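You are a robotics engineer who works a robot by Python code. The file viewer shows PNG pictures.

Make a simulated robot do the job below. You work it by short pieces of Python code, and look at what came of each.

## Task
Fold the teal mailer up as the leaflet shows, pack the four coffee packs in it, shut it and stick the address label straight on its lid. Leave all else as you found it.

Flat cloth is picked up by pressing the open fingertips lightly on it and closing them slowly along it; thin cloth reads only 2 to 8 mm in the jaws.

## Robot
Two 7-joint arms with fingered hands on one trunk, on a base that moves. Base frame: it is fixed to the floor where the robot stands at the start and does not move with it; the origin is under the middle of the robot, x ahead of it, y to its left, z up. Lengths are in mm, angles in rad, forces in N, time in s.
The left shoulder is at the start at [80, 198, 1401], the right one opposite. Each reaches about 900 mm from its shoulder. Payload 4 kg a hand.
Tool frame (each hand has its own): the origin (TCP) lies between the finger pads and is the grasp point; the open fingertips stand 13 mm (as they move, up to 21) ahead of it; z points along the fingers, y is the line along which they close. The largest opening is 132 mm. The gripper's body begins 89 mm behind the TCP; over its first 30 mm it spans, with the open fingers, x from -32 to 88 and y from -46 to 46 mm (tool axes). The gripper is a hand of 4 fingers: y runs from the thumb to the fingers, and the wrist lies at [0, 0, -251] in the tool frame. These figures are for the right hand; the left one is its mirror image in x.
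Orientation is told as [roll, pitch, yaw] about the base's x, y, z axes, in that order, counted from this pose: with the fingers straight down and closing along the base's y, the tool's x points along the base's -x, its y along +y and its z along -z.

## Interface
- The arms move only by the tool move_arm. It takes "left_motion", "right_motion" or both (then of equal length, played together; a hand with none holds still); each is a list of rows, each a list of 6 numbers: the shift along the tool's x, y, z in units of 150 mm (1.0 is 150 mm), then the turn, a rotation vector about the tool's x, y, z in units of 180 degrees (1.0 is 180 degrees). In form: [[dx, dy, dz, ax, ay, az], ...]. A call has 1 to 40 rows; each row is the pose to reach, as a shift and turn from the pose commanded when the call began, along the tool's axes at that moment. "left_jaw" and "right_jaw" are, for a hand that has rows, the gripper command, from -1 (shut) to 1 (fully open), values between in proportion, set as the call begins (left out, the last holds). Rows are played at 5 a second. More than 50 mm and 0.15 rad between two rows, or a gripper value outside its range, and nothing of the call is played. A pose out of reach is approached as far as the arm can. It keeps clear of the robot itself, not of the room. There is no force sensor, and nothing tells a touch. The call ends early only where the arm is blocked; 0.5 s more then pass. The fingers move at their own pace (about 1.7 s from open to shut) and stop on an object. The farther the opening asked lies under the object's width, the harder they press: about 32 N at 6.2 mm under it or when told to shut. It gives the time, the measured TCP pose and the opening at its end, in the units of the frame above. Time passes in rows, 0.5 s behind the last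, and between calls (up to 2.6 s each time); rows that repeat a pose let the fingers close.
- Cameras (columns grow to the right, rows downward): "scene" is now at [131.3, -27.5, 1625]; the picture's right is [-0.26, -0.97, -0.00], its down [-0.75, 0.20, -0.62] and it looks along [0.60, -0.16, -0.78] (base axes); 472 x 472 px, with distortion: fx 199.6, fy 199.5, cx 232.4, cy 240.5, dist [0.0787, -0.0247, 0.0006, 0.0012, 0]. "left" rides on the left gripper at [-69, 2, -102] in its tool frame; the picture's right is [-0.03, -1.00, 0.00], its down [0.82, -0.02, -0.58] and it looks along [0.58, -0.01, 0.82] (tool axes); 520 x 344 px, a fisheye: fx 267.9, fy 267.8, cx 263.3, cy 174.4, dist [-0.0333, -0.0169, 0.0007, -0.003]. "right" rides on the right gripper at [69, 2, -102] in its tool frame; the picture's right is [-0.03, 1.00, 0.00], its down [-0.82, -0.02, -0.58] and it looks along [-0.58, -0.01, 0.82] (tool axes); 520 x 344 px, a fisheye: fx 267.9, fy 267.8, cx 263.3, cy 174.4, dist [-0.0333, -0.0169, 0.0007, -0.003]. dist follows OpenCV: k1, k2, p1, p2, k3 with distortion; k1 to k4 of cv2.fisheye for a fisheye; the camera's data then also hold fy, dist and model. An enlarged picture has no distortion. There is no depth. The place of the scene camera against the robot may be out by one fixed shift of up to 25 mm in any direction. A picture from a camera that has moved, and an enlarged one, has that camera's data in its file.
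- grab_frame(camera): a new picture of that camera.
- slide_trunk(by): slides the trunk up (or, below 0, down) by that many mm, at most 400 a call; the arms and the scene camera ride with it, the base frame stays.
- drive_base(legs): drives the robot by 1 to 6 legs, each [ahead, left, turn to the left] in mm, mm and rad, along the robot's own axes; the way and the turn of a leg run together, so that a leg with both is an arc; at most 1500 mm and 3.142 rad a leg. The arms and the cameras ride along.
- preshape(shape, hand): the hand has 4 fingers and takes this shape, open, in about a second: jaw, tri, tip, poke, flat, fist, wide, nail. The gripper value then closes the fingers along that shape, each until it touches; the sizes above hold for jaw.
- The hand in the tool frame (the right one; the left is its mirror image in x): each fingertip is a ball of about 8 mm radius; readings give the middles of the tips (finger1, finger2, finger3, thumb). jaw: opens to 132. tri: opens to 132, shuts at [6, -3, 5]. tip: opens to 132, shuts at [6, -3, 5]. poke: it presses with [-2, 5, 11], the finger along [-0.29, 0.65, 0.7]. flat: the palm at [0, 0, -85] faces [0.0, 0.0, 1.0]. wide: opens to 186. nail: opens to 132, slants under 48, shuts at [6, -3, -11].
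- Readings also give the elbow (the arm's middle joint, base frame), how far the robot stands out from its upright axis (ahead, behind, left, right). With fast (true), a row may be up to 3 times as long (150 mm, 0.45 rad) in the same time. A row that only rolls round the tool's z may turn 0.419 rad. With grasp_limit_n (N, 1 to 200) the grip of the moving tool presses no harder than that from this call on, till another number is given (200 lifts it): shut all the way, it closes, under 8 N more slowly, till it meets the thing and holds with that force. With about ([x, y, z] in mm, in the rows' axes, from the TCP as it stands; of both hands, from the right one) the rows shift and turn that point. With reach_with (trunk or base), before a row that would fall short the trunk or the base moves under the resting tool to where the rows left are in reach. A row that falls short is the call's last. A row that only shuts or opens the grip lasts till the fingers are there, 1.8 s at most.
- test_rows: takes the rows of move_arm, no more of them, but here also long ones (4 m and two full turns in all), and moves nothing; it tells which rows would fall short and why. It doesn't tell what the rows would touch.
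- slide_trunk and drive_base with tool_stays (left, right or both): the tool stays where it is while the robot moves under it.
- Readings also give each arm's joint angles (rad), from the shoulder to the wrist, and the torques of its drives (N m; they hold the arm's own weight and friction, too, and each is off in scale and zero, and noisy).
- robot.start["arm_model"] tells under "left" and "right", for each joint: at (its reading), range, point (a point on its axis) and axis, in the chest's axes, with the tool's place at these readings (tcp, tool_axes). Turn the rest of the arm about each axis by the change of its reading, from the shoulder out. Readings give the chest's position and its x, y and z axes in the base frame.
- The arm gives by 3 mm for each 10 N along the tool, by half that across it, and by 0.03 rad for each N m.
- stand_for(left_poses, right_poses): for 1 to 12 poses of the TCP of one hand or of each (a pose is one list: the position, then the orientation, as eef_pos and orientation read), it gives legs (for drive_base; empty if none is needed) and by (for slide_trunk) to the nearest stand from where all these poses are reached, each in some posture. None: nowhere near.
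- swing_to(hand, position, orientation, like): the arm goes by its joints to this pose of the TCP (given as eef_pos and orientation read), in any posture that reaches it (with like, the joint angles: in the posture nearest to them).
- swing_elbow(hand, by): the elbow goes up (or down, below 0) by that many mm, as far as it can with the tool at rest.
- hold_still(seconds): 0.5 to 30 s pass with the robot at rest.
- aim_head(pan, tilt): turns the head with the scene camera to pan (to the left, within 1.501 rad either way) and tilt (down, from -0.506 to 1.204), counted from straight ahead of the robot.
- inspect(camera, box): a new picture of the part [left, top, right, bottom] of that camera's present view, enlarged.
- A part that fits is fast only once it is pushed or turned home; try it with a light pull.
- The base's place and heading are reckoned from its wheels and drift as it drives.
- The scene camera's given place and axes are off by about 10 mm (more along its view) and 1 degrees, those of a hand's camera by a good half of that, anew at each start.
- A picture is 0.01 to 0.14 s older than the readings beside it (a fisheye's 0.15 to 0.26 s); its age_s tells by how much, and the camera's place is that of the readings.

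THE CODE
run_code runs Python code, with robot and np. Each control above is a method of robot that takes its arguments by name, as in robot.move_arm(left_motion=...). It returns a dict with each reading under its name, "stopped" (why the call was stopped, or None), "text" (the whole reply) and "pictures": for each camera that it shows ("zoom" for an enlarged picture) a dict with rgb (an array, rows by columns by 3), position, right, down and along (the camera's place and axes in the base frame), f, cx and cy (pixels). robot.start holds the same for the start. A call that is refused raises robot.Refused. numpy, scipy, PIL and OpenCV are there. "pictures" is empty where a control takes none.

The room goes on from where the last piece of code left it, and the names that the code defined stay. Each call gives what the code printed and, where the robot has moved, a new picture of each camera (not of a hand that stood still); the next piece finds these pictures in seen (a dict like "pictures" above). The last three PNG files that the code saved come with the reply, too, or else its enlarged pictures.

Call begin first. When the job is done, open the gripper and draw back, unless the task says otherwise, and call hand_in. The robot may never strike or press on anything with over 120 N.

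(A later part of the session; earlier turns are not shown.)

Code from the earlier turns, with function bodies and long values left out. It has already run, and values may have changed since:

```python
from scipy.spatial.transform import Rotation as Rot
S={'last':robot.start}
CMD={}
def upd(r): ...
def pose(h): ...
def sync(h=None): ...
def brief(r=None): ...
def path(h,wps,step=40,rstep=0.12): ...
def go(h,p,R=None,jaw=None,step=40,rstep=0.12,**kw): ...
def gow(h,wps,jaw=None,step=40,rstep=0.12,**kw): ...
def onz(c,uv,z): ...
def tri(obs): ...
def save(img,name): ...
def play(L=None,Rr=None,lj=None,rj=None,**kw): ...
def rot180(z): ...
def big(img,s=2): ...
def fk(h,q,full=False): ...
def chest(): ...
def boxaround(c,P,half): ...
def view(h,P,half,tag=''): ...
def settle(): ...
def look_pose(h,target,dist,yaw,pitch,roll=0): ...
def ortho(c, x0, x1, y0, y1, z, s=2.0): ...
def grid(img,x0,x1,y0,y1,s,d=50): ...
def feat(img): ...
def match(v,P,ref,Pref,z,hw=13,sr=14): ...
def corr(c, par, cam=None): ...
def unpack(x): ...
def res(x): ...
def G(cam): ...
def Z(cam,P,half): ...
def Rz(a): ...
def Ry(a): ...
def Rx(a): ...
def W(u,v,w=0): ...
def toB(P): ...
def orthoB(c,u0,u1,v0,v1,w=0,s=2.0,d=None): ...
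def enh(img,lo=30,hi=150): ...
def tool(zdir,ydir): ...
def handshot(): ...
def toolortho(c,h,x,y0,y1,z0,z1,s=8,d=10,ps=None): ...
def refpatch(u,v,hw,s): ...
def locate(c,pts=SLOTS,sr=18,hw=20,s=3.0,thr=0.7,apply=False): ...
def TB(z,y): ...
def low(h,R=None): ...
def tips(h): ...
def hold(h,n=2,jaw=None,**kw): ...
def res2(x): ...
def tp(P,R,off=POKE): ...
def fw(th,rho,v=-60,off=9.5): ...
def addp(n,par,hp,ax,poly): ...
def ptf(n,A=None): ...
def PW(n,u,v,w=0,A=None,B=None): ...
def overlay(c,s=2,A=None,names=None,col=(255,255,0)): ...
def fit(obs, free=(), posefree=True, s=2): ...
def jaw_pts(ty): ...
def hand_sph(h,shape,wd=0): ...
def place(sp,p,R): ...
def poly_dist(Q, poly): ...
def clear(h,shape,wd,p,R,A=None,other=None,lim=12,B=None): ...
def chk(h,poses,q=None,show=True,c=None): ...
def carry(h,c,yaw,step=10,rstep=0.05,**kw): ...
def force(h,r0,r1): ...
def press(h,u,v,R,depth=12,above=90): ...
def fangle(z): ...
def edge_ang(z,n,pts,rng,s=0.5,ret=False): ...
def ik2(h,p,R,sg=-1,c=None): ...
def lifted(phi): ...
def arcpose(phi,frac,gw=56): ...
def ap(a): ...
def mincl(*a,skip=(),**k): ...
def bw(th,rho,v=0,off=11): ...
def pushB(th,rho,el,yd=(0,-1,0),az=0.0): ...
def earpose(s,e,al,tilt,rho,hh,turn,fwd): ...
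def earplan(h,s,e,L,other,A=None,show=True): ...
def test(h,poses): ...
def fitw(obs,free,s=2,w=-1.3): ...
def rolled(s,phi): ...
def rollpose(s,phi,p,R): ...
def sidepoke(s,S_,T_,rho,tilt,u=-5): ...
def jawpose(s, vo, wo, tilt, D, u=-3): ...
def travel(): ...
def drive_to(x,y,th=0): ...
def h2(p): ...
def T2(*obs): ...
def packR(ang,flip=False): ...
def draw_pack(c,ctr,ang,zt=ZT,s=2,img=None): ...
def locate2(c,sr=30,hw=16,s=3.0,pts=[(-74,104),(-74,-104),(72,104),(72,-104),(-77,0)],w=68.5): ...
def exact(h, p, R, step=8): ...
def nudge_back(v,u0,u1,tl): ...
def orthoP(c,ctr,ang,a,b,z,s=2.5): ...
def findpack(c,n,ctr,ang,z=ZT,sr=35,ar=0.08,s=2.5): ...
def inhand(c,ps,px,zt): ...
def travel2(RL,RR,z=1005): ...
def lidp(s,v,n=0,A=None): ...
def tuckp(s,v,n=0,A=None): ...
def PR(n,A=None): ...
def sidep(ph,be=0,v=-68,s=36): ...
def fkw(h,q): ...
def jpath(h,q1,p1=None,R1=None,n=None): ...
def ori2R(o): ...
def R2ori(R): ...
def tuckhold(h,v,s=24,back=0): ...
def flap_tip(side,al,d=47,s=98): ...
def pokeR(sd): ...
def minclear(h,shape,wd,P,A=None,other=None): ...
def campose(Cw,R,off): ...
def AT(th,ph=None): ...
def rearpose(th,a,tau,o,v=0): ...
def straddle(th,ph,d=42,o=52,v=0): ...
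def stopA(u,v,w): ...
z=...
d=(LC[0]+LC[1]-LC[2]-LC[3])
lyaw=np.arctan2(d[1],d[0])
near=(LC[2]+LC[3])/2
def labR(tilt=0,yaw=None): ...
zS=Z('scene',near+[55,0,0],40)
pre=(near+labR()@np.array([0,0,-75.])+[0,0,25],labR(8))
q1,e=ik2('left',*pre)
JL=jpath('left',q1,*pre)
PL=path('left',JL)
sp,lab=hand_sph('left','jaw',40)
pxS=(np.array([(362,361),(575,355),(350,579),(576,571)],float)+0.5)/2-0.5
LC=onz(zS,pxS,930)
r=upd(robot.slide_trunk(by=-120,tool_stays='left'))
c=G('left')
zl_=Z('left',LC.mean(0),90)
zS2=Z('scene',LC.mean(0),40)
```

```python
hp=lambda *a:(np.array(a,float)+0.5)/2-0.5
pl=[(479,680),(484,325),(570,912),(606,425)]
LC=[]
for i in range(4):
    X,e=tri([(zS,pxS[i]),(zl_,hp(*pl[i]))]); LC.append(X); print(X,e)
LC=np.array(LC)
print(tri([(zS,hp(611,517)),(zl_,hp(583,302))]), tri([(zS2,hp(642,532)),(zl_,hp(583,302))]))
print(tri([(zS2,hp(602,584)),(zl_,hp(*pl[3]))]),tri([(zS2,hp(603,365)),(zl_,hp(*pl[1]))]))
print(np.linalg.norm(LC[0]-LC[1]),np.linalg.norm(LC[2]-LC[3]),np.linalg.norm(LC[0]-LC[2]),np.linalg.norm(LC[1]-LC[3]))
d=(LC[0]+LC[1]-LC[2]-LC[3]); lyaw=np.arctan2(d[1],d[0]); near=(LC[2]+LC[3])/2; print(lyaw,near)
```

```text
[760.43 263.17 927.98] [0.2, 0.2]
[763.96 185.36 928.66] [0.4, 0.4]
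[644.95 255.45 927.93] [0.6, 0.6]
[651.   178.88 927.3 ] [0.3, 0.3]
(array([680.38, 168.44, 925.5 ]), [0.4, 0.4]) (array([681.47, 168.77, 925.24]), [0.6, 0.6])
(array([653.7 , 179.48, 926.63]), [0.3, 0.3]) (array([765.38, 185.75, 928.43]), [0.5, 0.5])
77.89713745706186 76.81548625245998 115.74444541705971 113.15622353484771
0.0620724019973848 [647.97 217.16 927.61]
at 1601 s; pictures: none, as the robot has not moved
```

```python
RG=labR(0); pg=near+RG@np.array([0,0,7.5]); pg[2]=927.8
sp,lab=hand_sph('left','jaw',24); print(place(sp,pg,RG)[:,2].min(), (place(sp,pg,RG)[:,2]-sp[:,3])[sp[:,2]>-140].min())
wp=[(pg-RG[:,2]*45,RG,15),(pg,RG,6)]
if test('left',path('left',wp)):
    gow('left',wp[:1],jaw=24/66-1); exact('left',pg-RG[:,2]*30,RG); print(exact('left',pg,RG,step=6)); brief(); print(tips('left'))
    zl_=Z('left',pg+[20,0,0],110); save(big(zl_['rgb'],2),'a.png')
    zS2=Z('scene',LC.mean(0),40); save(big(zS2['rgb'],2),'b.png')
```

```text
882.05 872.05
every row is in reach
[-0.   1.7 -0.3]
t 1606.5 stopped None
  left [653.6, 219.2, 928.7] [1.57, -0.004, -1.502] w 23.4 jaw q [-0.232, 0.105, 0.464, 1.283, -0.724, -0.471, 0.925] elb [105.0, 271.4, 879.7]
  right [432.3, -168.4, 882.1] [0.332, -0.001, -1.581] w 51.9 jaw q [0.195, -0.272, 1.36, 1.145, 1.004, -2.445, 0.787] elb [90.3, -118.9, 962.4]
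[[659.94 201.57 948.87]
 [657.05 237.76 949.52]
 [657.79 238.15 908.62]
 [660.03 201.32 908.47]]
at 1607 s; pictures: scene, left, a.png, b.png
```

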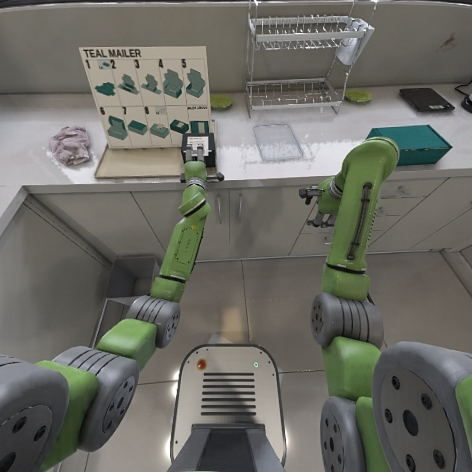

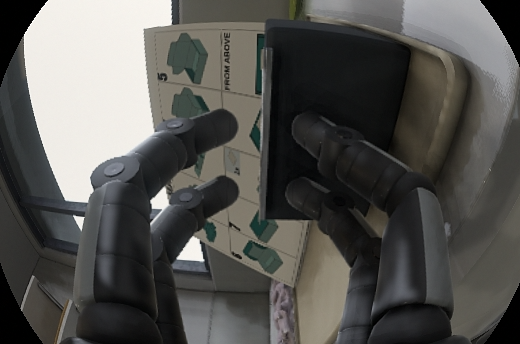

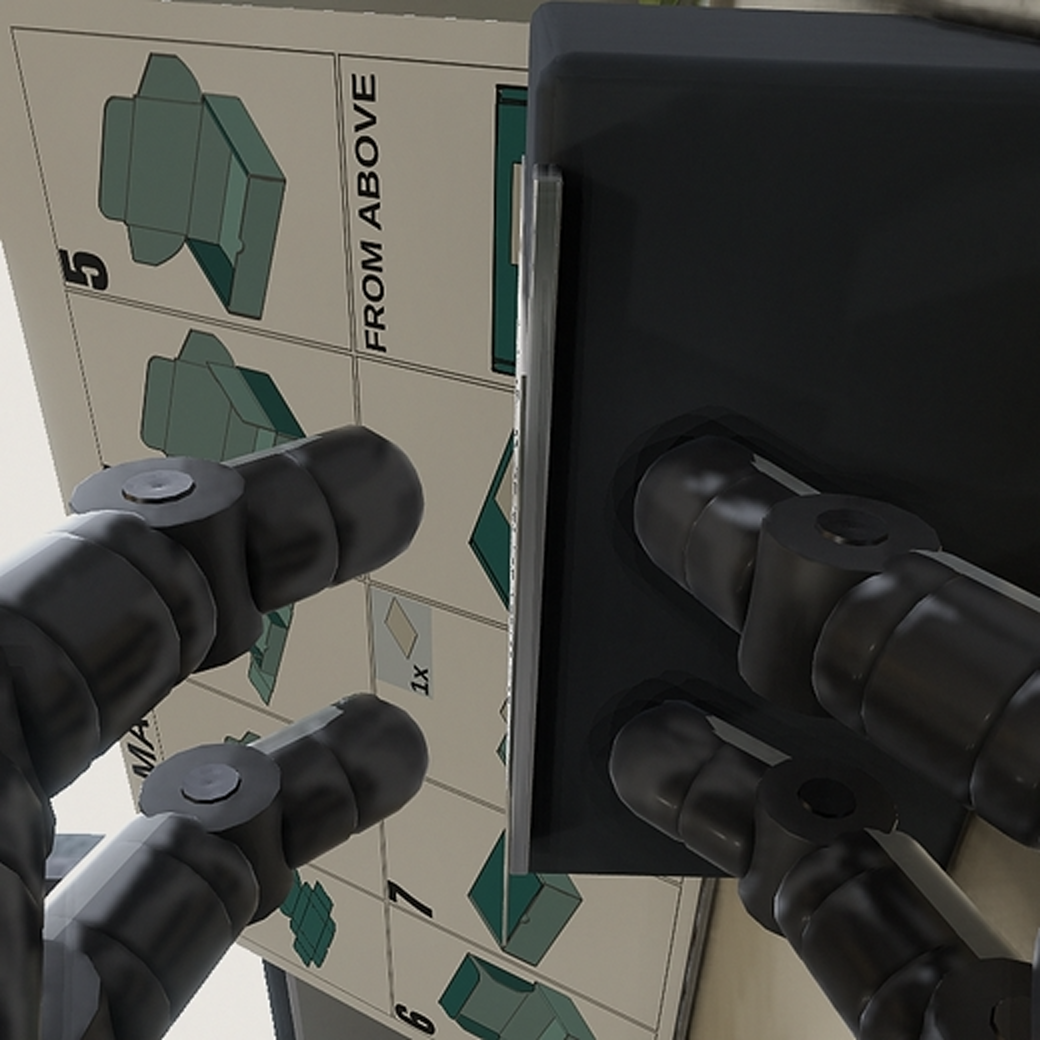

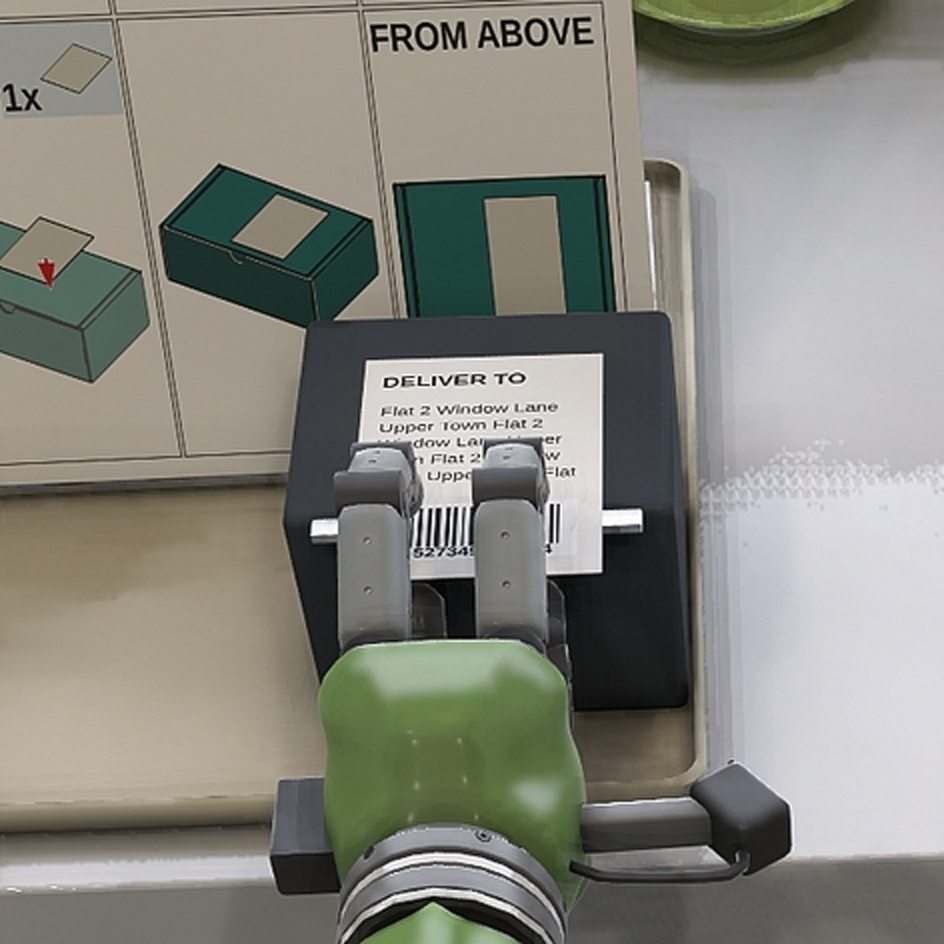

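```python
p,R=pose('left'); pg2=p+np.array([2.0,-1.5,1.3])
go('left',CMD['left'][0]+(pg2-p),RG,step=3); settle(); print(pose('left')[0],pg2)
hold('left',8,jaw=-1,grasp_limit_n=20); settle(); brief(); r0=S['last']
z0=Z('scene',LC.mean(0),40)
pg2=CMD['left'][0].copy(); far=(LC[0]+LC[1])/2
def peel(t):
    Rt=labR(t); return far+Rt@RG.T@(pg2-far),Rt
gow('left',[peel(2)+(2,),peel(5)+(2,)]); settle(); print(force('left',r0,S['last'])); brief()
zl_=Z('left',pg+[40,0,0],110); save(big(zl_['rgb'],2),'a.png')
zS2=Z('scene',LC.mean(0),40); save(np.hstack([big(z0['rgb'],1.3),big(zS2['rgb'],1.3)]),'b.png')
```

```text
[656.9 216.7 929.6] [655.6 217.7 930. ]
t 1611.3 stopped None
  left [658.3, 216.8, 929.1] [1.565, -0.004, -1.502] w 0.1 jaw q [-0.236, 0.115, 0.461, 1.276, -0.726, -0.478, 0.93] elb [110.1, 270.5, 878.8]
  right [432.5, -168.3, 882.0] [0.332, -0.001, -1.581] w 51.9 jaw q [0.195, -0.274, 1.361, 1.145, 1.005, -2.445, 0.787] elb [90.3, -118.9, 962.4]
dev left [-0.63  1.74 -5.45] [-0.01  0.    0.01]
[-6.81  1.48  9.14]
t 1613.4 stopped None
  left [658.4, 216.9, 934.0] [1.478, -0.008, -1.503] w 0.1 jaw q [-0.234, 0.077, 0.585, 1.251, -0.473, -0.609, 0.752] elb [114.0, 269.8, 890.9]
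  right [433.2, -167.0, 882.2] [0.332, -0.003, -1.581] w 51.9 jaw q [0.195, -0.278, 1.363, 1.147, 1.005, -2.447, 0.789] elb [90.1, -115.6, 961.9]
at 1614 s; pictures: scene, left, a.png, b.png
```

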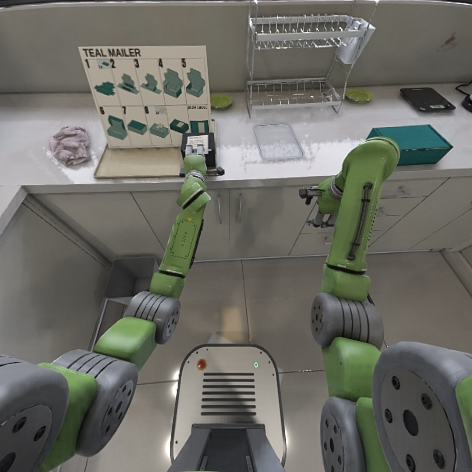

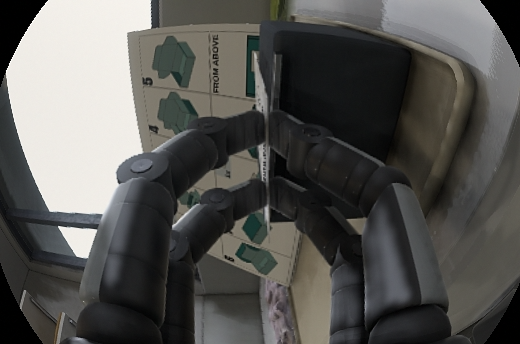

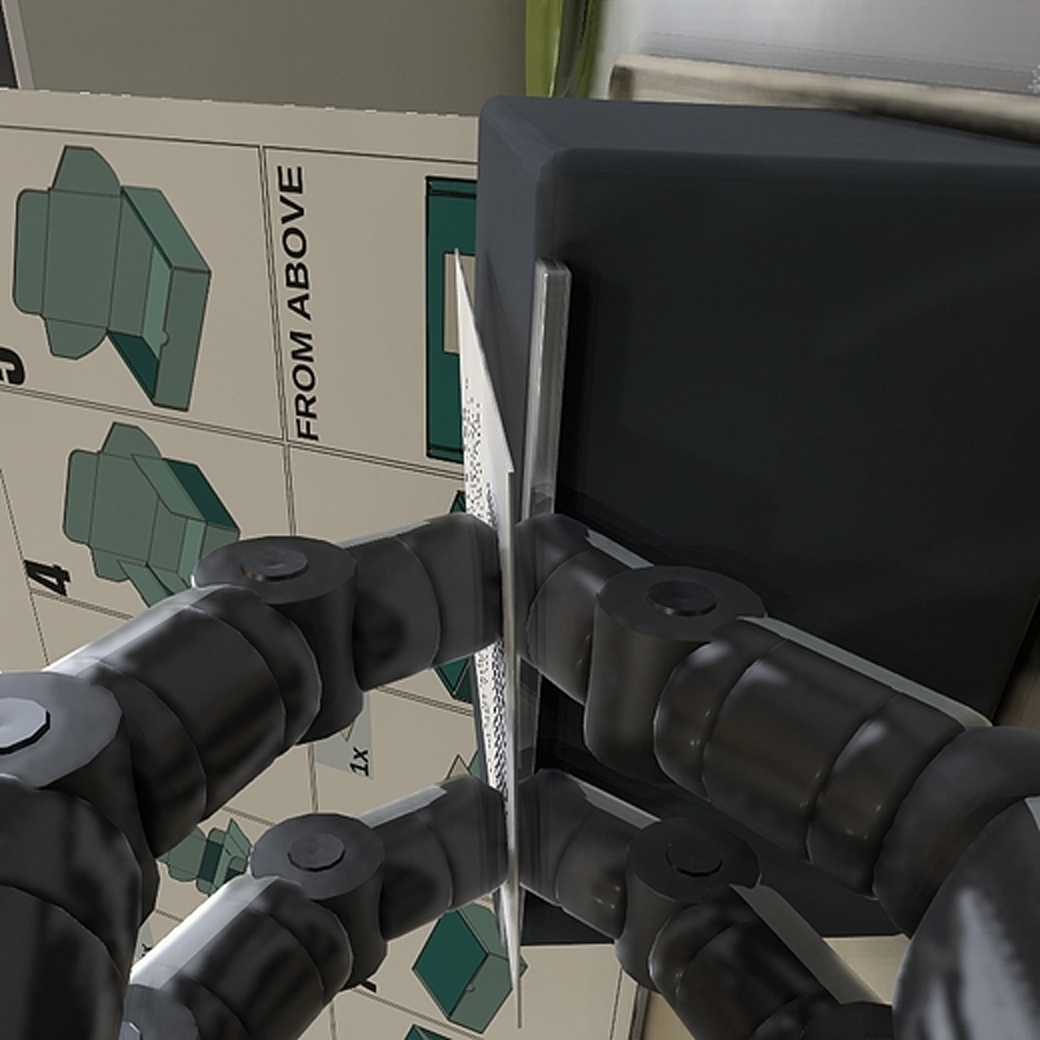

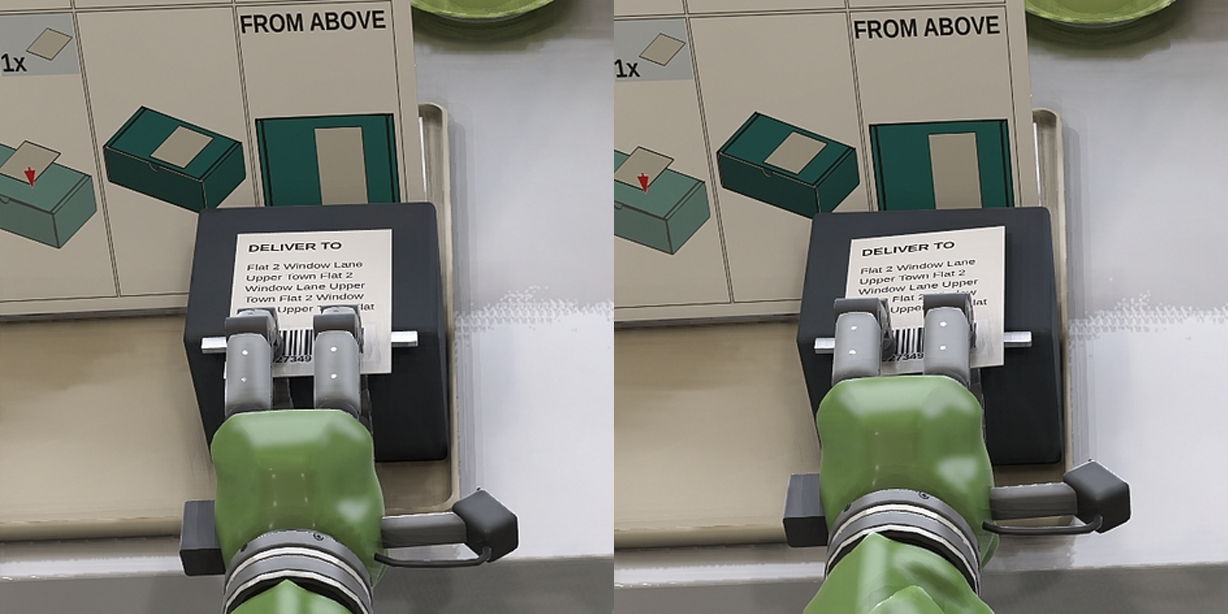

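```python
sp_=lambda x,y:(np.array([x-614,y],float)+0.5)/1.3-0.5
print(tri([(zS2,sp_(1005,226)),(zl_,hp(456,247))]),tri([(zS2,sp_(1003,365)),(zl_,hp(511,470))]))
print(onz(zS2,sp_(852,239),928.3),LC)
print(CMD['left'][0],pose('left')[0],S['last']['left_joint torques'],r0['left_joint torques'],S['last']['left_fingertips'])
z3_=Z('scene',far,22); save(big(z3_['rgb'],2),'a.png')
z4_=Z('left',far,45); save(big(z4_['rgb'],2),'b.png')
```

```text
(array([765.49, 186.04, 933.06]), [0.1, 0.1]) (array([651.94, 180.01, 934.56]), [0.3, 0.3])
[[761.26 262.3  928.3 ]] [[760.43 263.17 927.98]
 [763.96 185.36 928.66]
 [644.95 255.45 927.93]
 [651.   178.88 927.3 ]]
[657.93 216.16 938.25] [658.4 216.9 934. ] [0.24, 14.05, 14.47, 14.94, -1.74, 1.77, -0.05] [0.12, 9.02, 9.89, 9.46, -0.59, 0.6, -0.02] [[-18.1, 5.0, 4.7], [18.1, 3.9, 3.3], [18.0, -6.8, 5.7], [-18.7, -4.6, 4.3]]
at 1617 s; pictures: a.png, b.png
```

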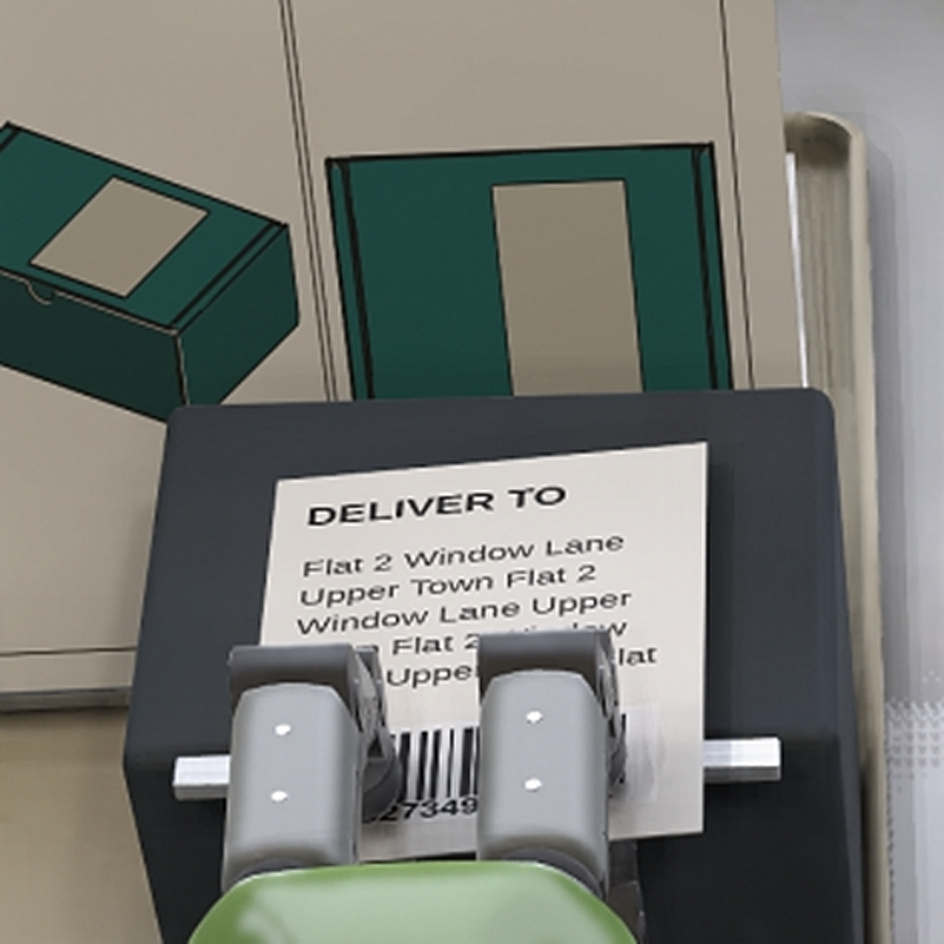

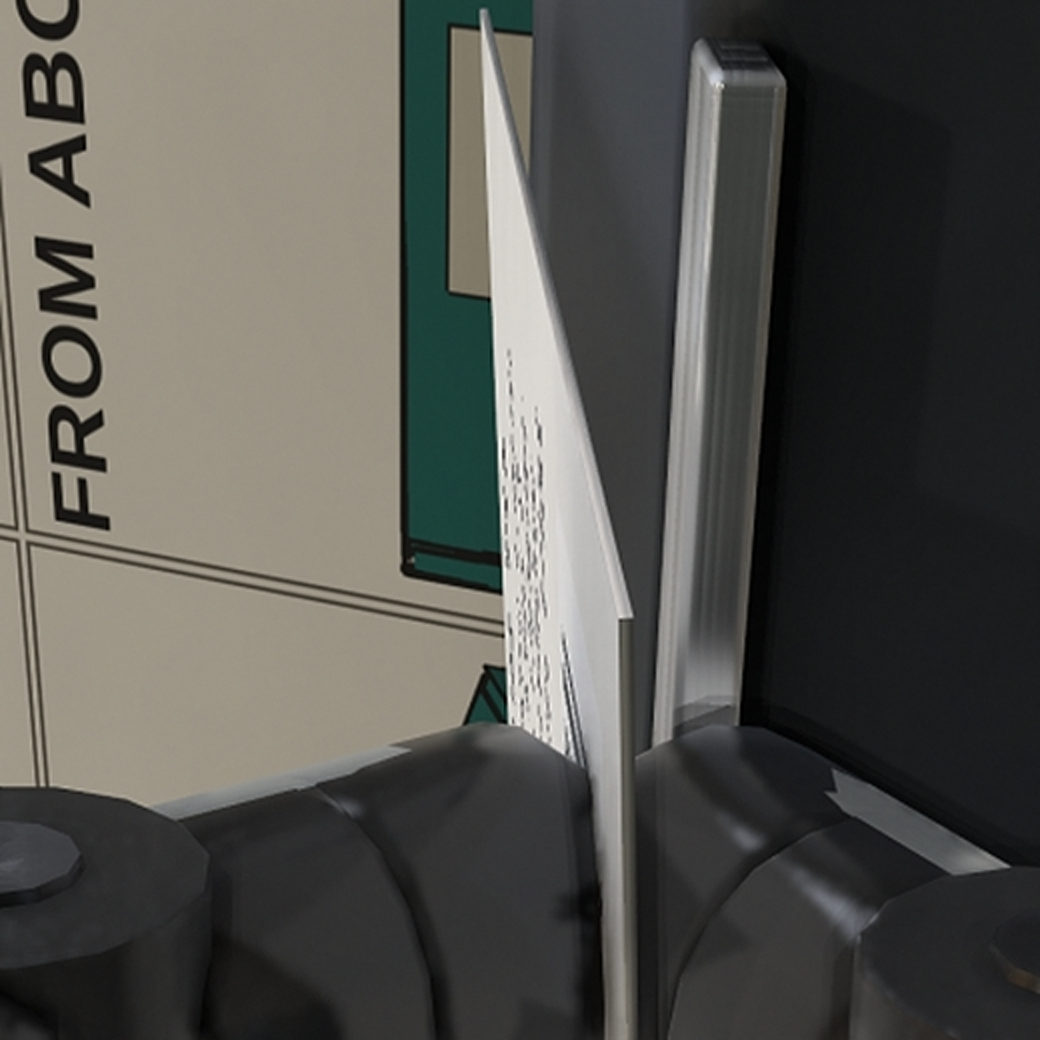

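```python
settle(); print(force('left',r0,S['last']),pose('left')[0])
for t in (6.5,8):
    r=go('left',*peel(t),step=1.5); settle(); f=force('left',r0,S['last']); print(t,f,CMD['left'][0],pose('left')[0],S['last']['left_fingertips'])
    if np.linalg.norm(f)>22 or np.linalg.norm(CMD['left'][0]-pose('left')[0])<2.5: break
zl_=Z('left',pg+[40,0,0],110); save(big(zl_['rgb'],2),'a.png')
zS2=Z('scene',LC.mean(0),40); save(big(zS2['rgb'],2),'b.png')
```

```text
[-7.96  1.22  9.2 ] [658.5 216.9 934. ]
dev left [ 1.48  1.02 -3.29] [-0.01  0.01  0.  ]
6.5 [-9.56  1.12  9.56] [658.22 216.18 940.99] [659.7 217.2 937.8] [[-18.1, 5.0, 4.7], [18.3, 3.8, 4.2], [18.0, -6.8, 5.7], [-18.7, -4.6, 4.3]]
dev left [ 0.91  0.4  -3.11] [-0.01  0.    0.  ]
8 [-10.51   1.88  10.29] [658.59 216.2  943.71] [659.5 216.7 940.5] [[-18.4, 5.6, 3.7], [18.3, 3.8, 4.2], [18.0, -6.8, 5.7], [-18.7, -4.6, 4.3]]
at 1624 s; pictures: scene, left, a.png, b.png
```

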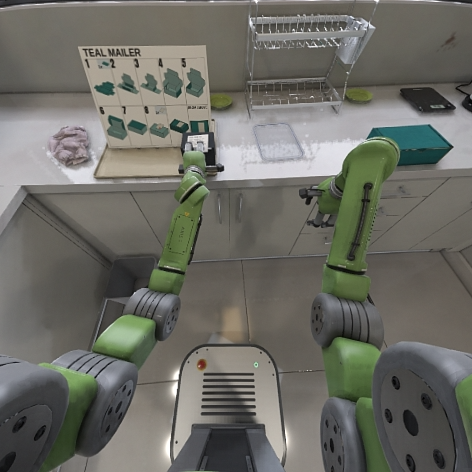

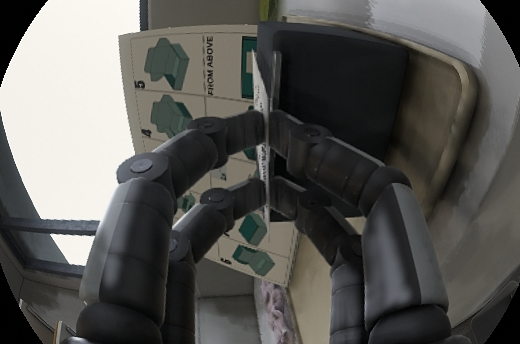

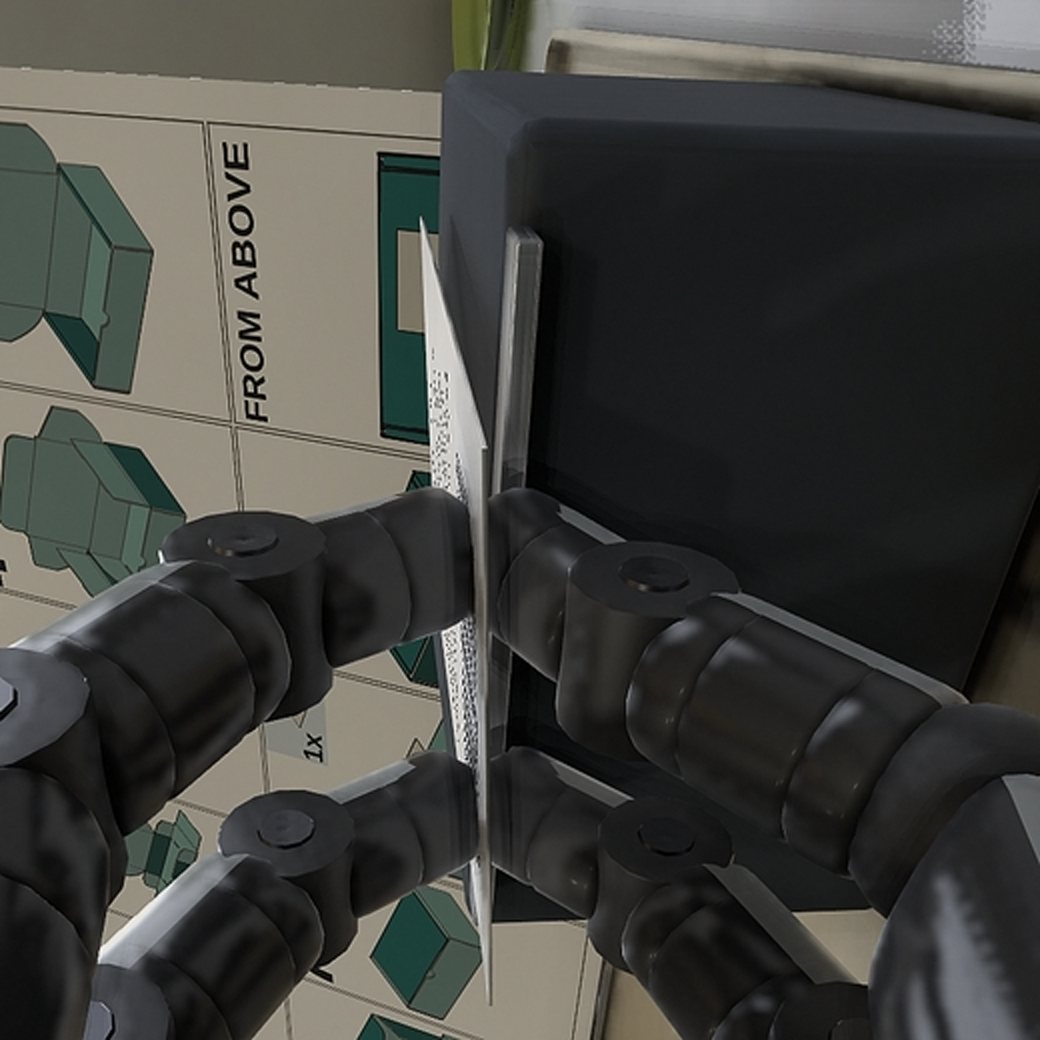

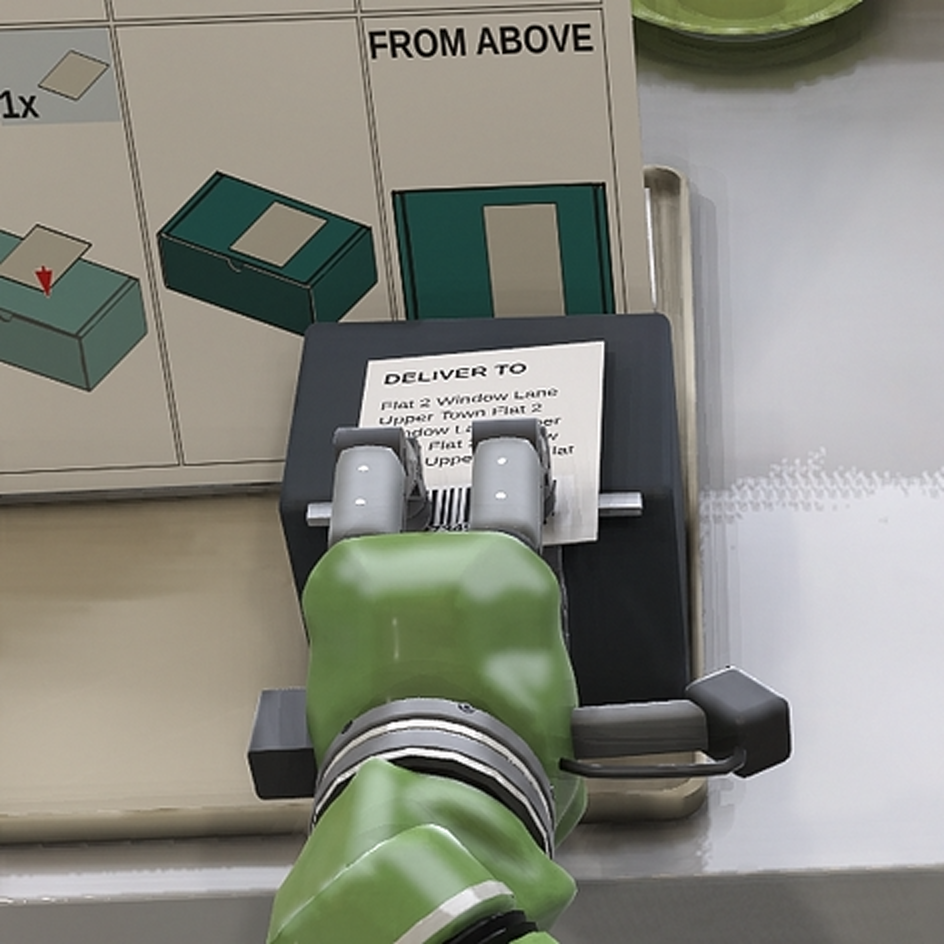

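```python
ims=[]
for t in (6,4,2.5):
    r=gow('left',[peel(t+1)+(1,),peel(t)+(1,)]); settle(); f=force('left',r0,S['last']); print(t,f,CMD['left'][0],pose('left')[0],S['last']['left_fingertips'])
    zl_=Z('left',pg+[40,0,0],110); ims.append(big(zl_['rgb'],2)[:,350:700])
    zS2=Z('scene',LC.mean(0),40)
save(np.hstack(ims),'a.png'); save(big(zS2['rgb'],2),'b.png')
```

```text
dev left [ 0.88  0.13 -3.68] [-0.01  0.    0.01]
6 [-11.03   1.82  10.  ] [658.12 216.17 940.08] [659.  216.3 936.5] [[-18.4, 5.6, 3.7], [18.3, 3.8, 4.2], [18.0, -6.8, 5.7], [-18.4, -5.3, 4.4]]
4 [-7.55  1.69  8.18] [657.77 216.15 936.43] [657.6 215.9 933.7] [[-18.4, 5.6, 3.7], [18.3, 3.8, 4.2], [18.9, -6.3, 3.9], [-18.4, -5.3, 4.4]]
2.5 [-5.62  1.1   7.52] [657.59 216.14 933.68] [656.7 217.8 932.5] [[-18.4, 5.6, 3.7], [18.3, 5.5, 3.9], [18.9, -6.3, 3.9], [-18.4, -5.3, 4.4]]
at 1631 s; pictures: scene, left, a.png, b.png
```

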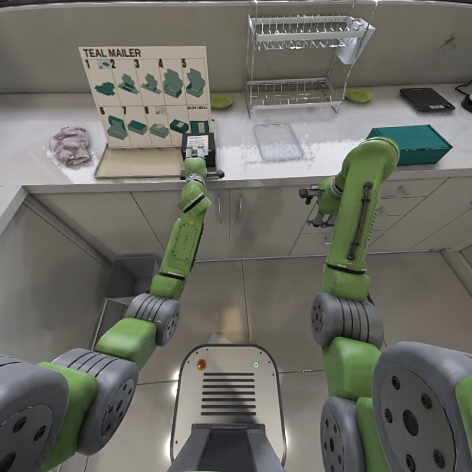

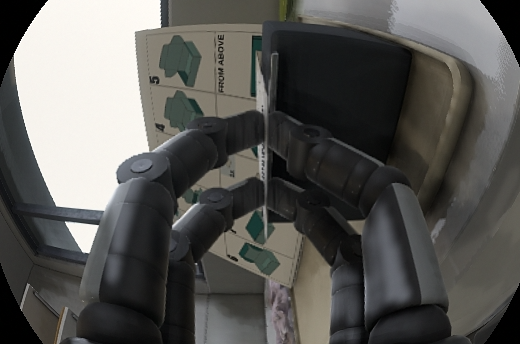

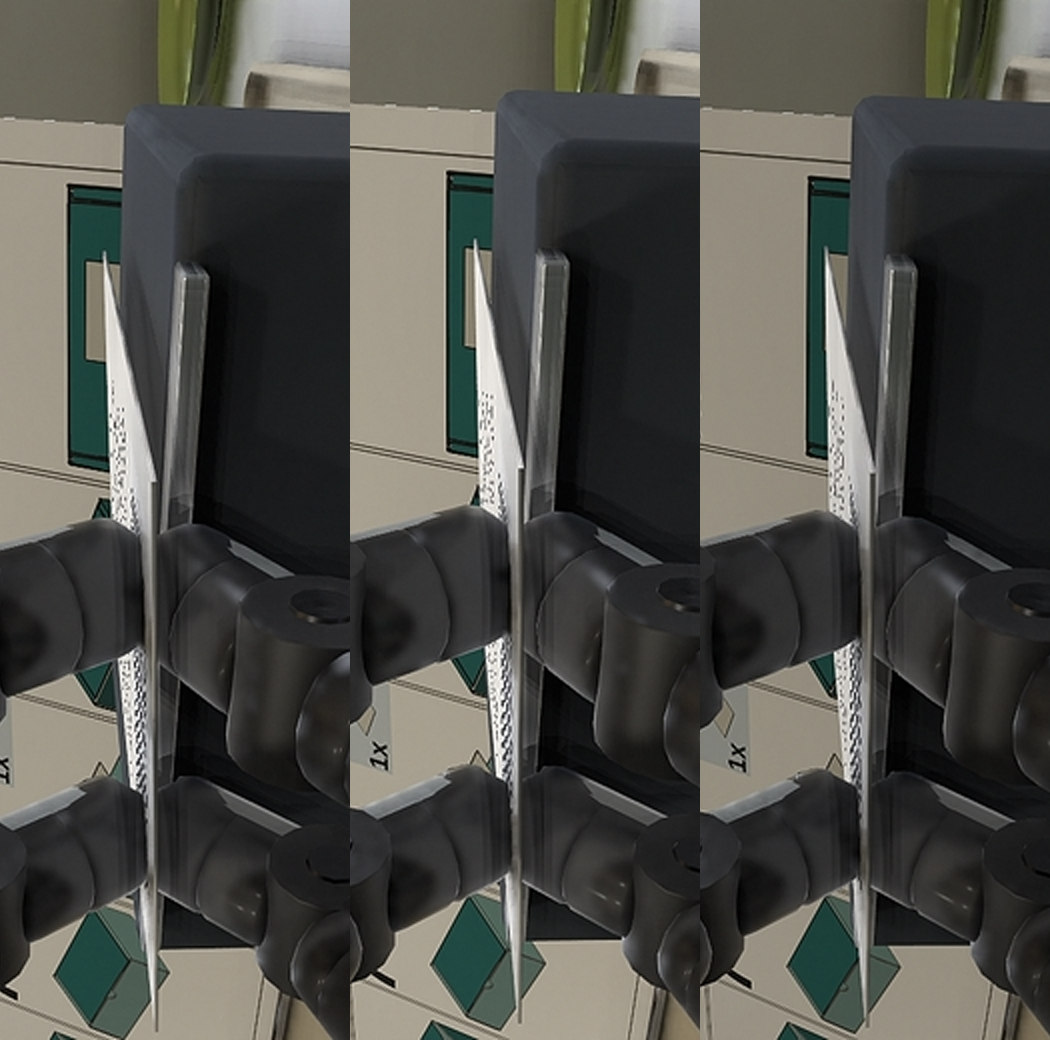

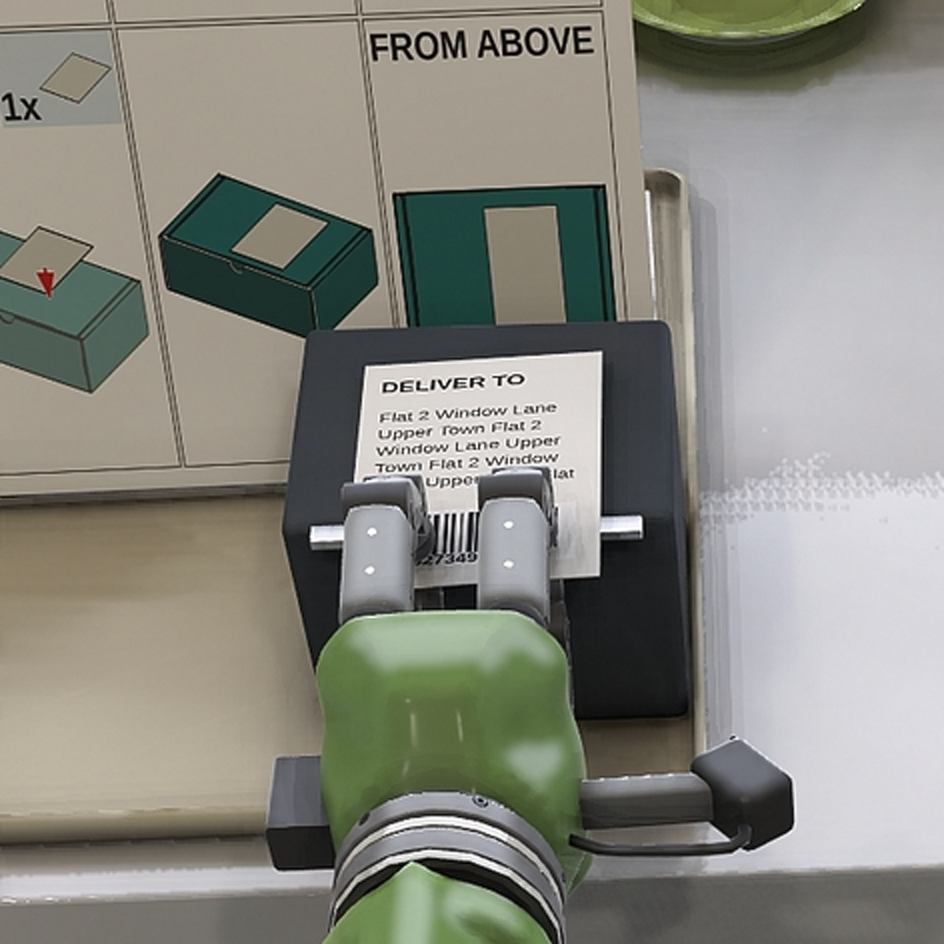

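```python
ax=RG[:,2].copy(); piv=(LC[0]+LC[2])/2; piv[2]=pg2[2]
def roll(ro,up=0.5):
    dR=Rot.from_rotvec(-ax*np.radians(ro)).as_matrix(); return piv+dR@(pg2-piv)+[0,0,up],dR@RG
ims=[]
print(test('left',path('left',[roll(a) for a in(5,15,30,45)])))
for ro in (5,10,16):
    r=go('left',*roll(ro),step=1.5,rstep=0.03); settle(); f=force('left',r0,S['last']); print(ro,f,CMD['left'][0],pose('left')[0],S['last']['left_fingertips'])
    zl_=Z('left',pg+[40,0,0],110); ims.append(big(zl_['rgb'],2)[:,330:730])
    if np.linalg.norm(CMD['left'][0]-pose('left')[0])>4: break
zS2=Z('scene',LC.mean(0),40)
save(np.hstack(ims),'a.png'); save(big(zS2['rgb'],2),'b.png')
```

```text
every row is in reach
True
5 [-3.53  1.28  6.85] [657.45 216.28 933.11] [656.9 218.1 931.2] [[-18.8, 5.3, 4.6], [18.3, 5.5, 3.9], [18.9, -6.3, 3.9], [-18.2, -6.3, 4.9]]
dev left [-0.52  2.06 -2.2 ] [0.01 0.01 0.  ]
10 [-2.88  0.88  7.39] [657.42 216.74 936.6 ] [656.7 218.8 934.1] [[-18.7, 2.8, 3.8], [17.8, 6.9, 5.2], [18.1, -3.5, 2.4], [-17.7, -8.2, 4.8]]
dev left [-0.46  1.51 -3.81] [ 0.02  0.01 -0.  ]
16 [-5.66 -0.26  8.65] [657.36 217.69 940.71] [657.  219.1 936.8] [[-18.3, -0.2, 3.1], [17.8, 8.3, 5.3], [18.3, -3.1, 2.1], [-16.6, -9.9, 5.9]]
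at 1639 s; pictures: scene, left, a.png, b.png
```

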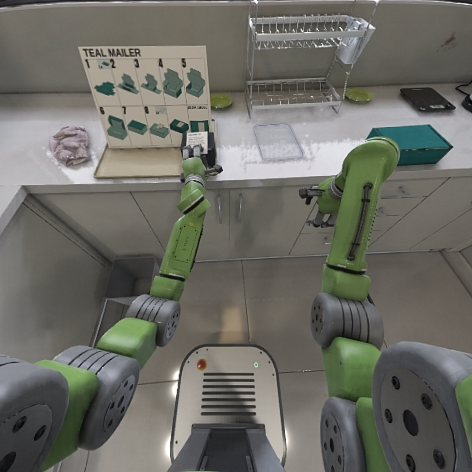

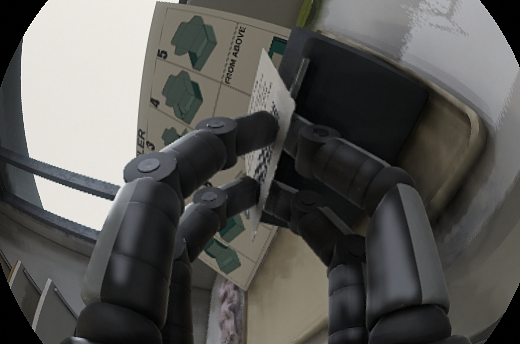

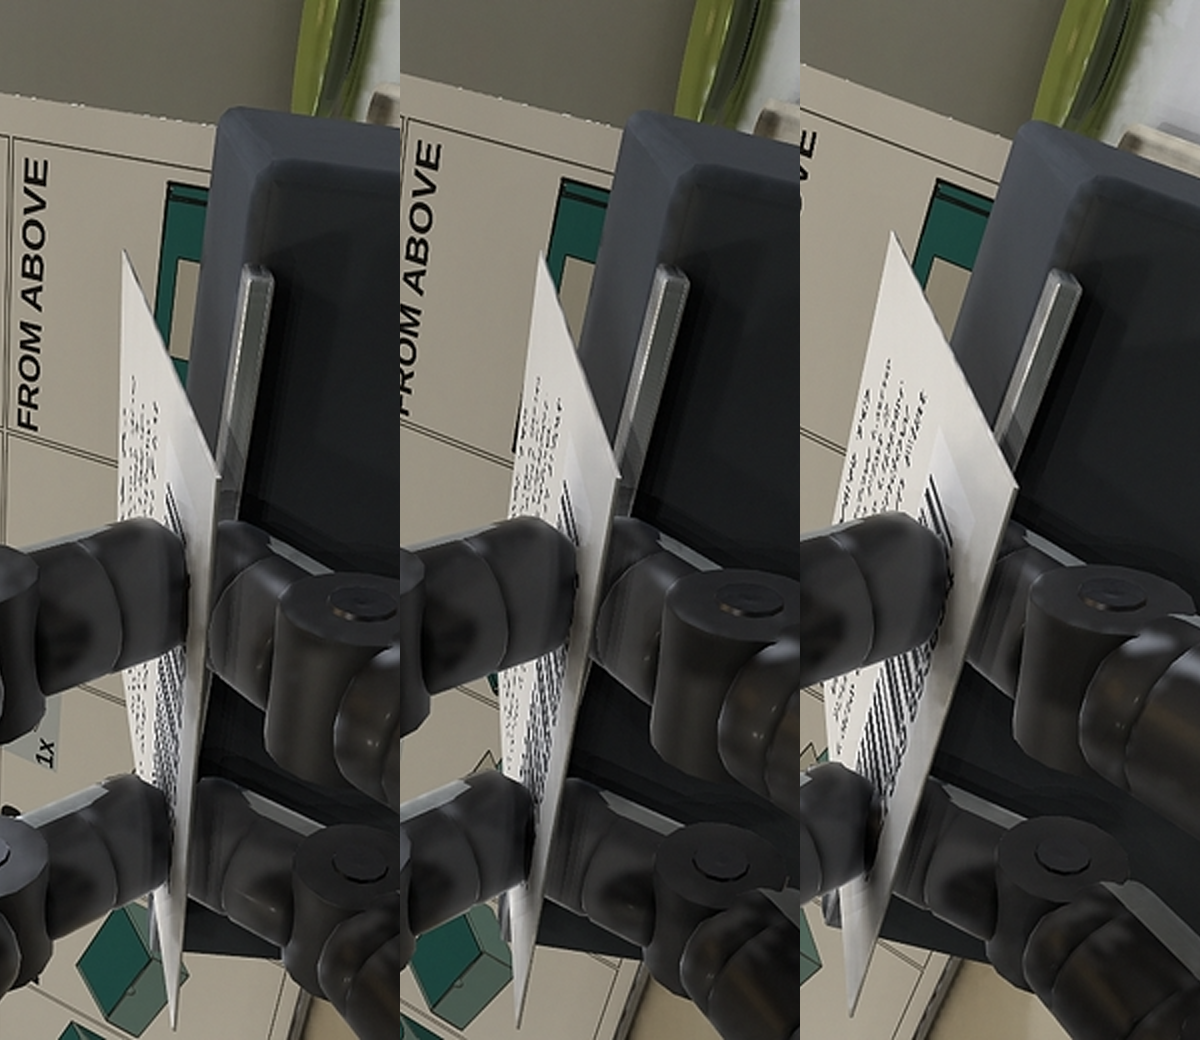

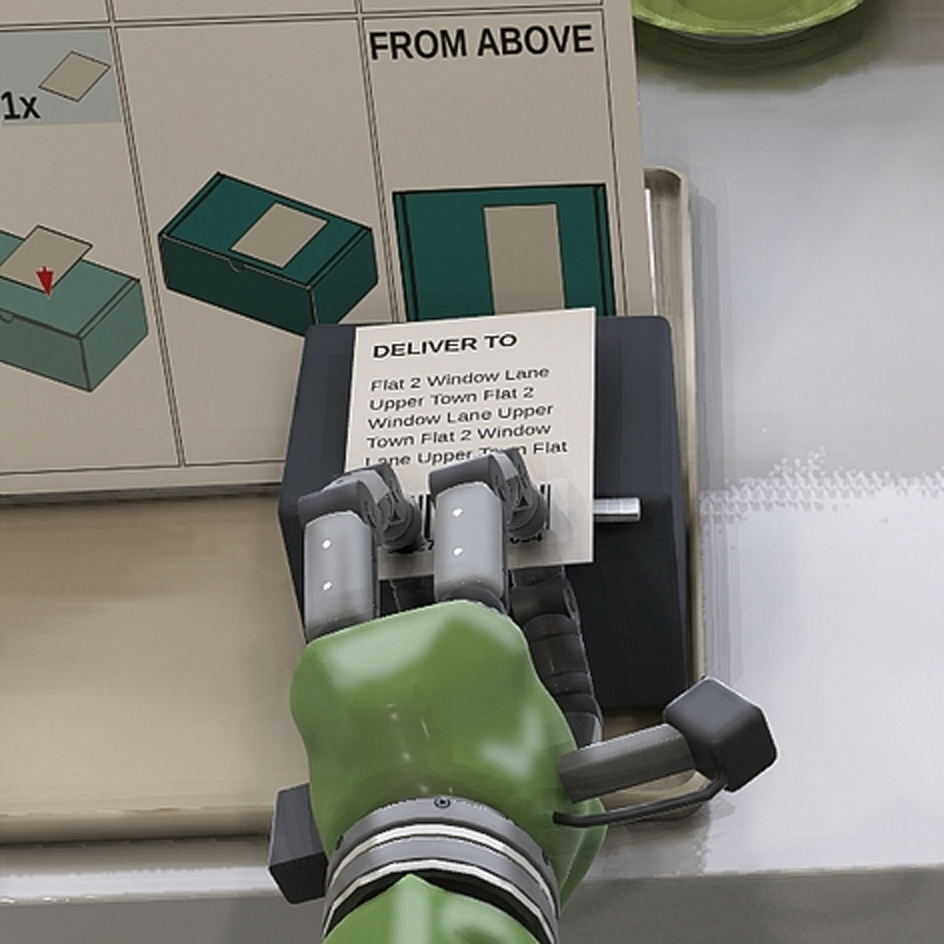

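```python
gow('left',[roll(10)+(1.5,),roll(4,0.8)+(1.5,)],rstep=0.03); settle(); print(force('left',r0,S['last']),CMD['left'][0],pose('left')[0],S['last']['left_fingertips'])
zA=Z('scene',LC.mean(0),40)
p,R=CMD['left']
for b in (3,7,12):
    go('left',p-ax*b+[0,0,0.15*b],labR(0) if b>5 else R,step=1.5,rstep=0.03); settle(); print(b,force('left',r0,S['last']),CMD['left'][0],pose('left')[0],S['last']['left_fingertips'])
    if np.linalg.norm(CMD['left'][0]-pose('left')[0])>4: break
zl_=Z('left',pg+[40,0,0],110); save(big(zl_['rgb'],2),'a.png')
zS2=Z('scene',LC.mean(0),40); save(np.hstack([big(z0['rgb'],1.3)[:,150:550],big(zA['rgb'],1.3)[:,150:550],big(zS2['rgb'],1.3)[:,150:550]]),'b.png')
```

```text
[-2.4  -0.62  5.34] [657.45 216.23 932.71] [657.1 218.5 933.5] [[-17.8, 4.3, 5.3], [17.6, 7.3, 3.9], [17.4, -3.8, 3.8], [-18.9, -5.9, 3.9]]
3 [-4.8  -0.41  4.41] [654.46 216.04 933.16] [655.9 217.4 931.5] [[-17.8, 4.3, 5.3], [17.8, 6.3, 3.7], [17.4, -3.8, 3.8], [-18.9, -5.9, 3.9]]
7 [ 1.21  0.05 -1.44] [650.47 215.79 933.76] [649.  216.3 932.3] [[-17.6, 7.8, 5.7], [17.8, 6.3, 3.7], [17.4, -3.8, 3.8], [-18.1, -2.0, 2.9]]
12 [-0.11 -0.08 -1.54] [645.48 215.48 934.51] [645.1 217.6 933.5] [[-17.9, 6.5, 5.7], [17.8, 6.3, 3.7], [17.4, -3.8, 3.8], [-18.4, -4.3, 2.4]]
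at 1650 s; pictures: scene, left, a.png, b.png
```

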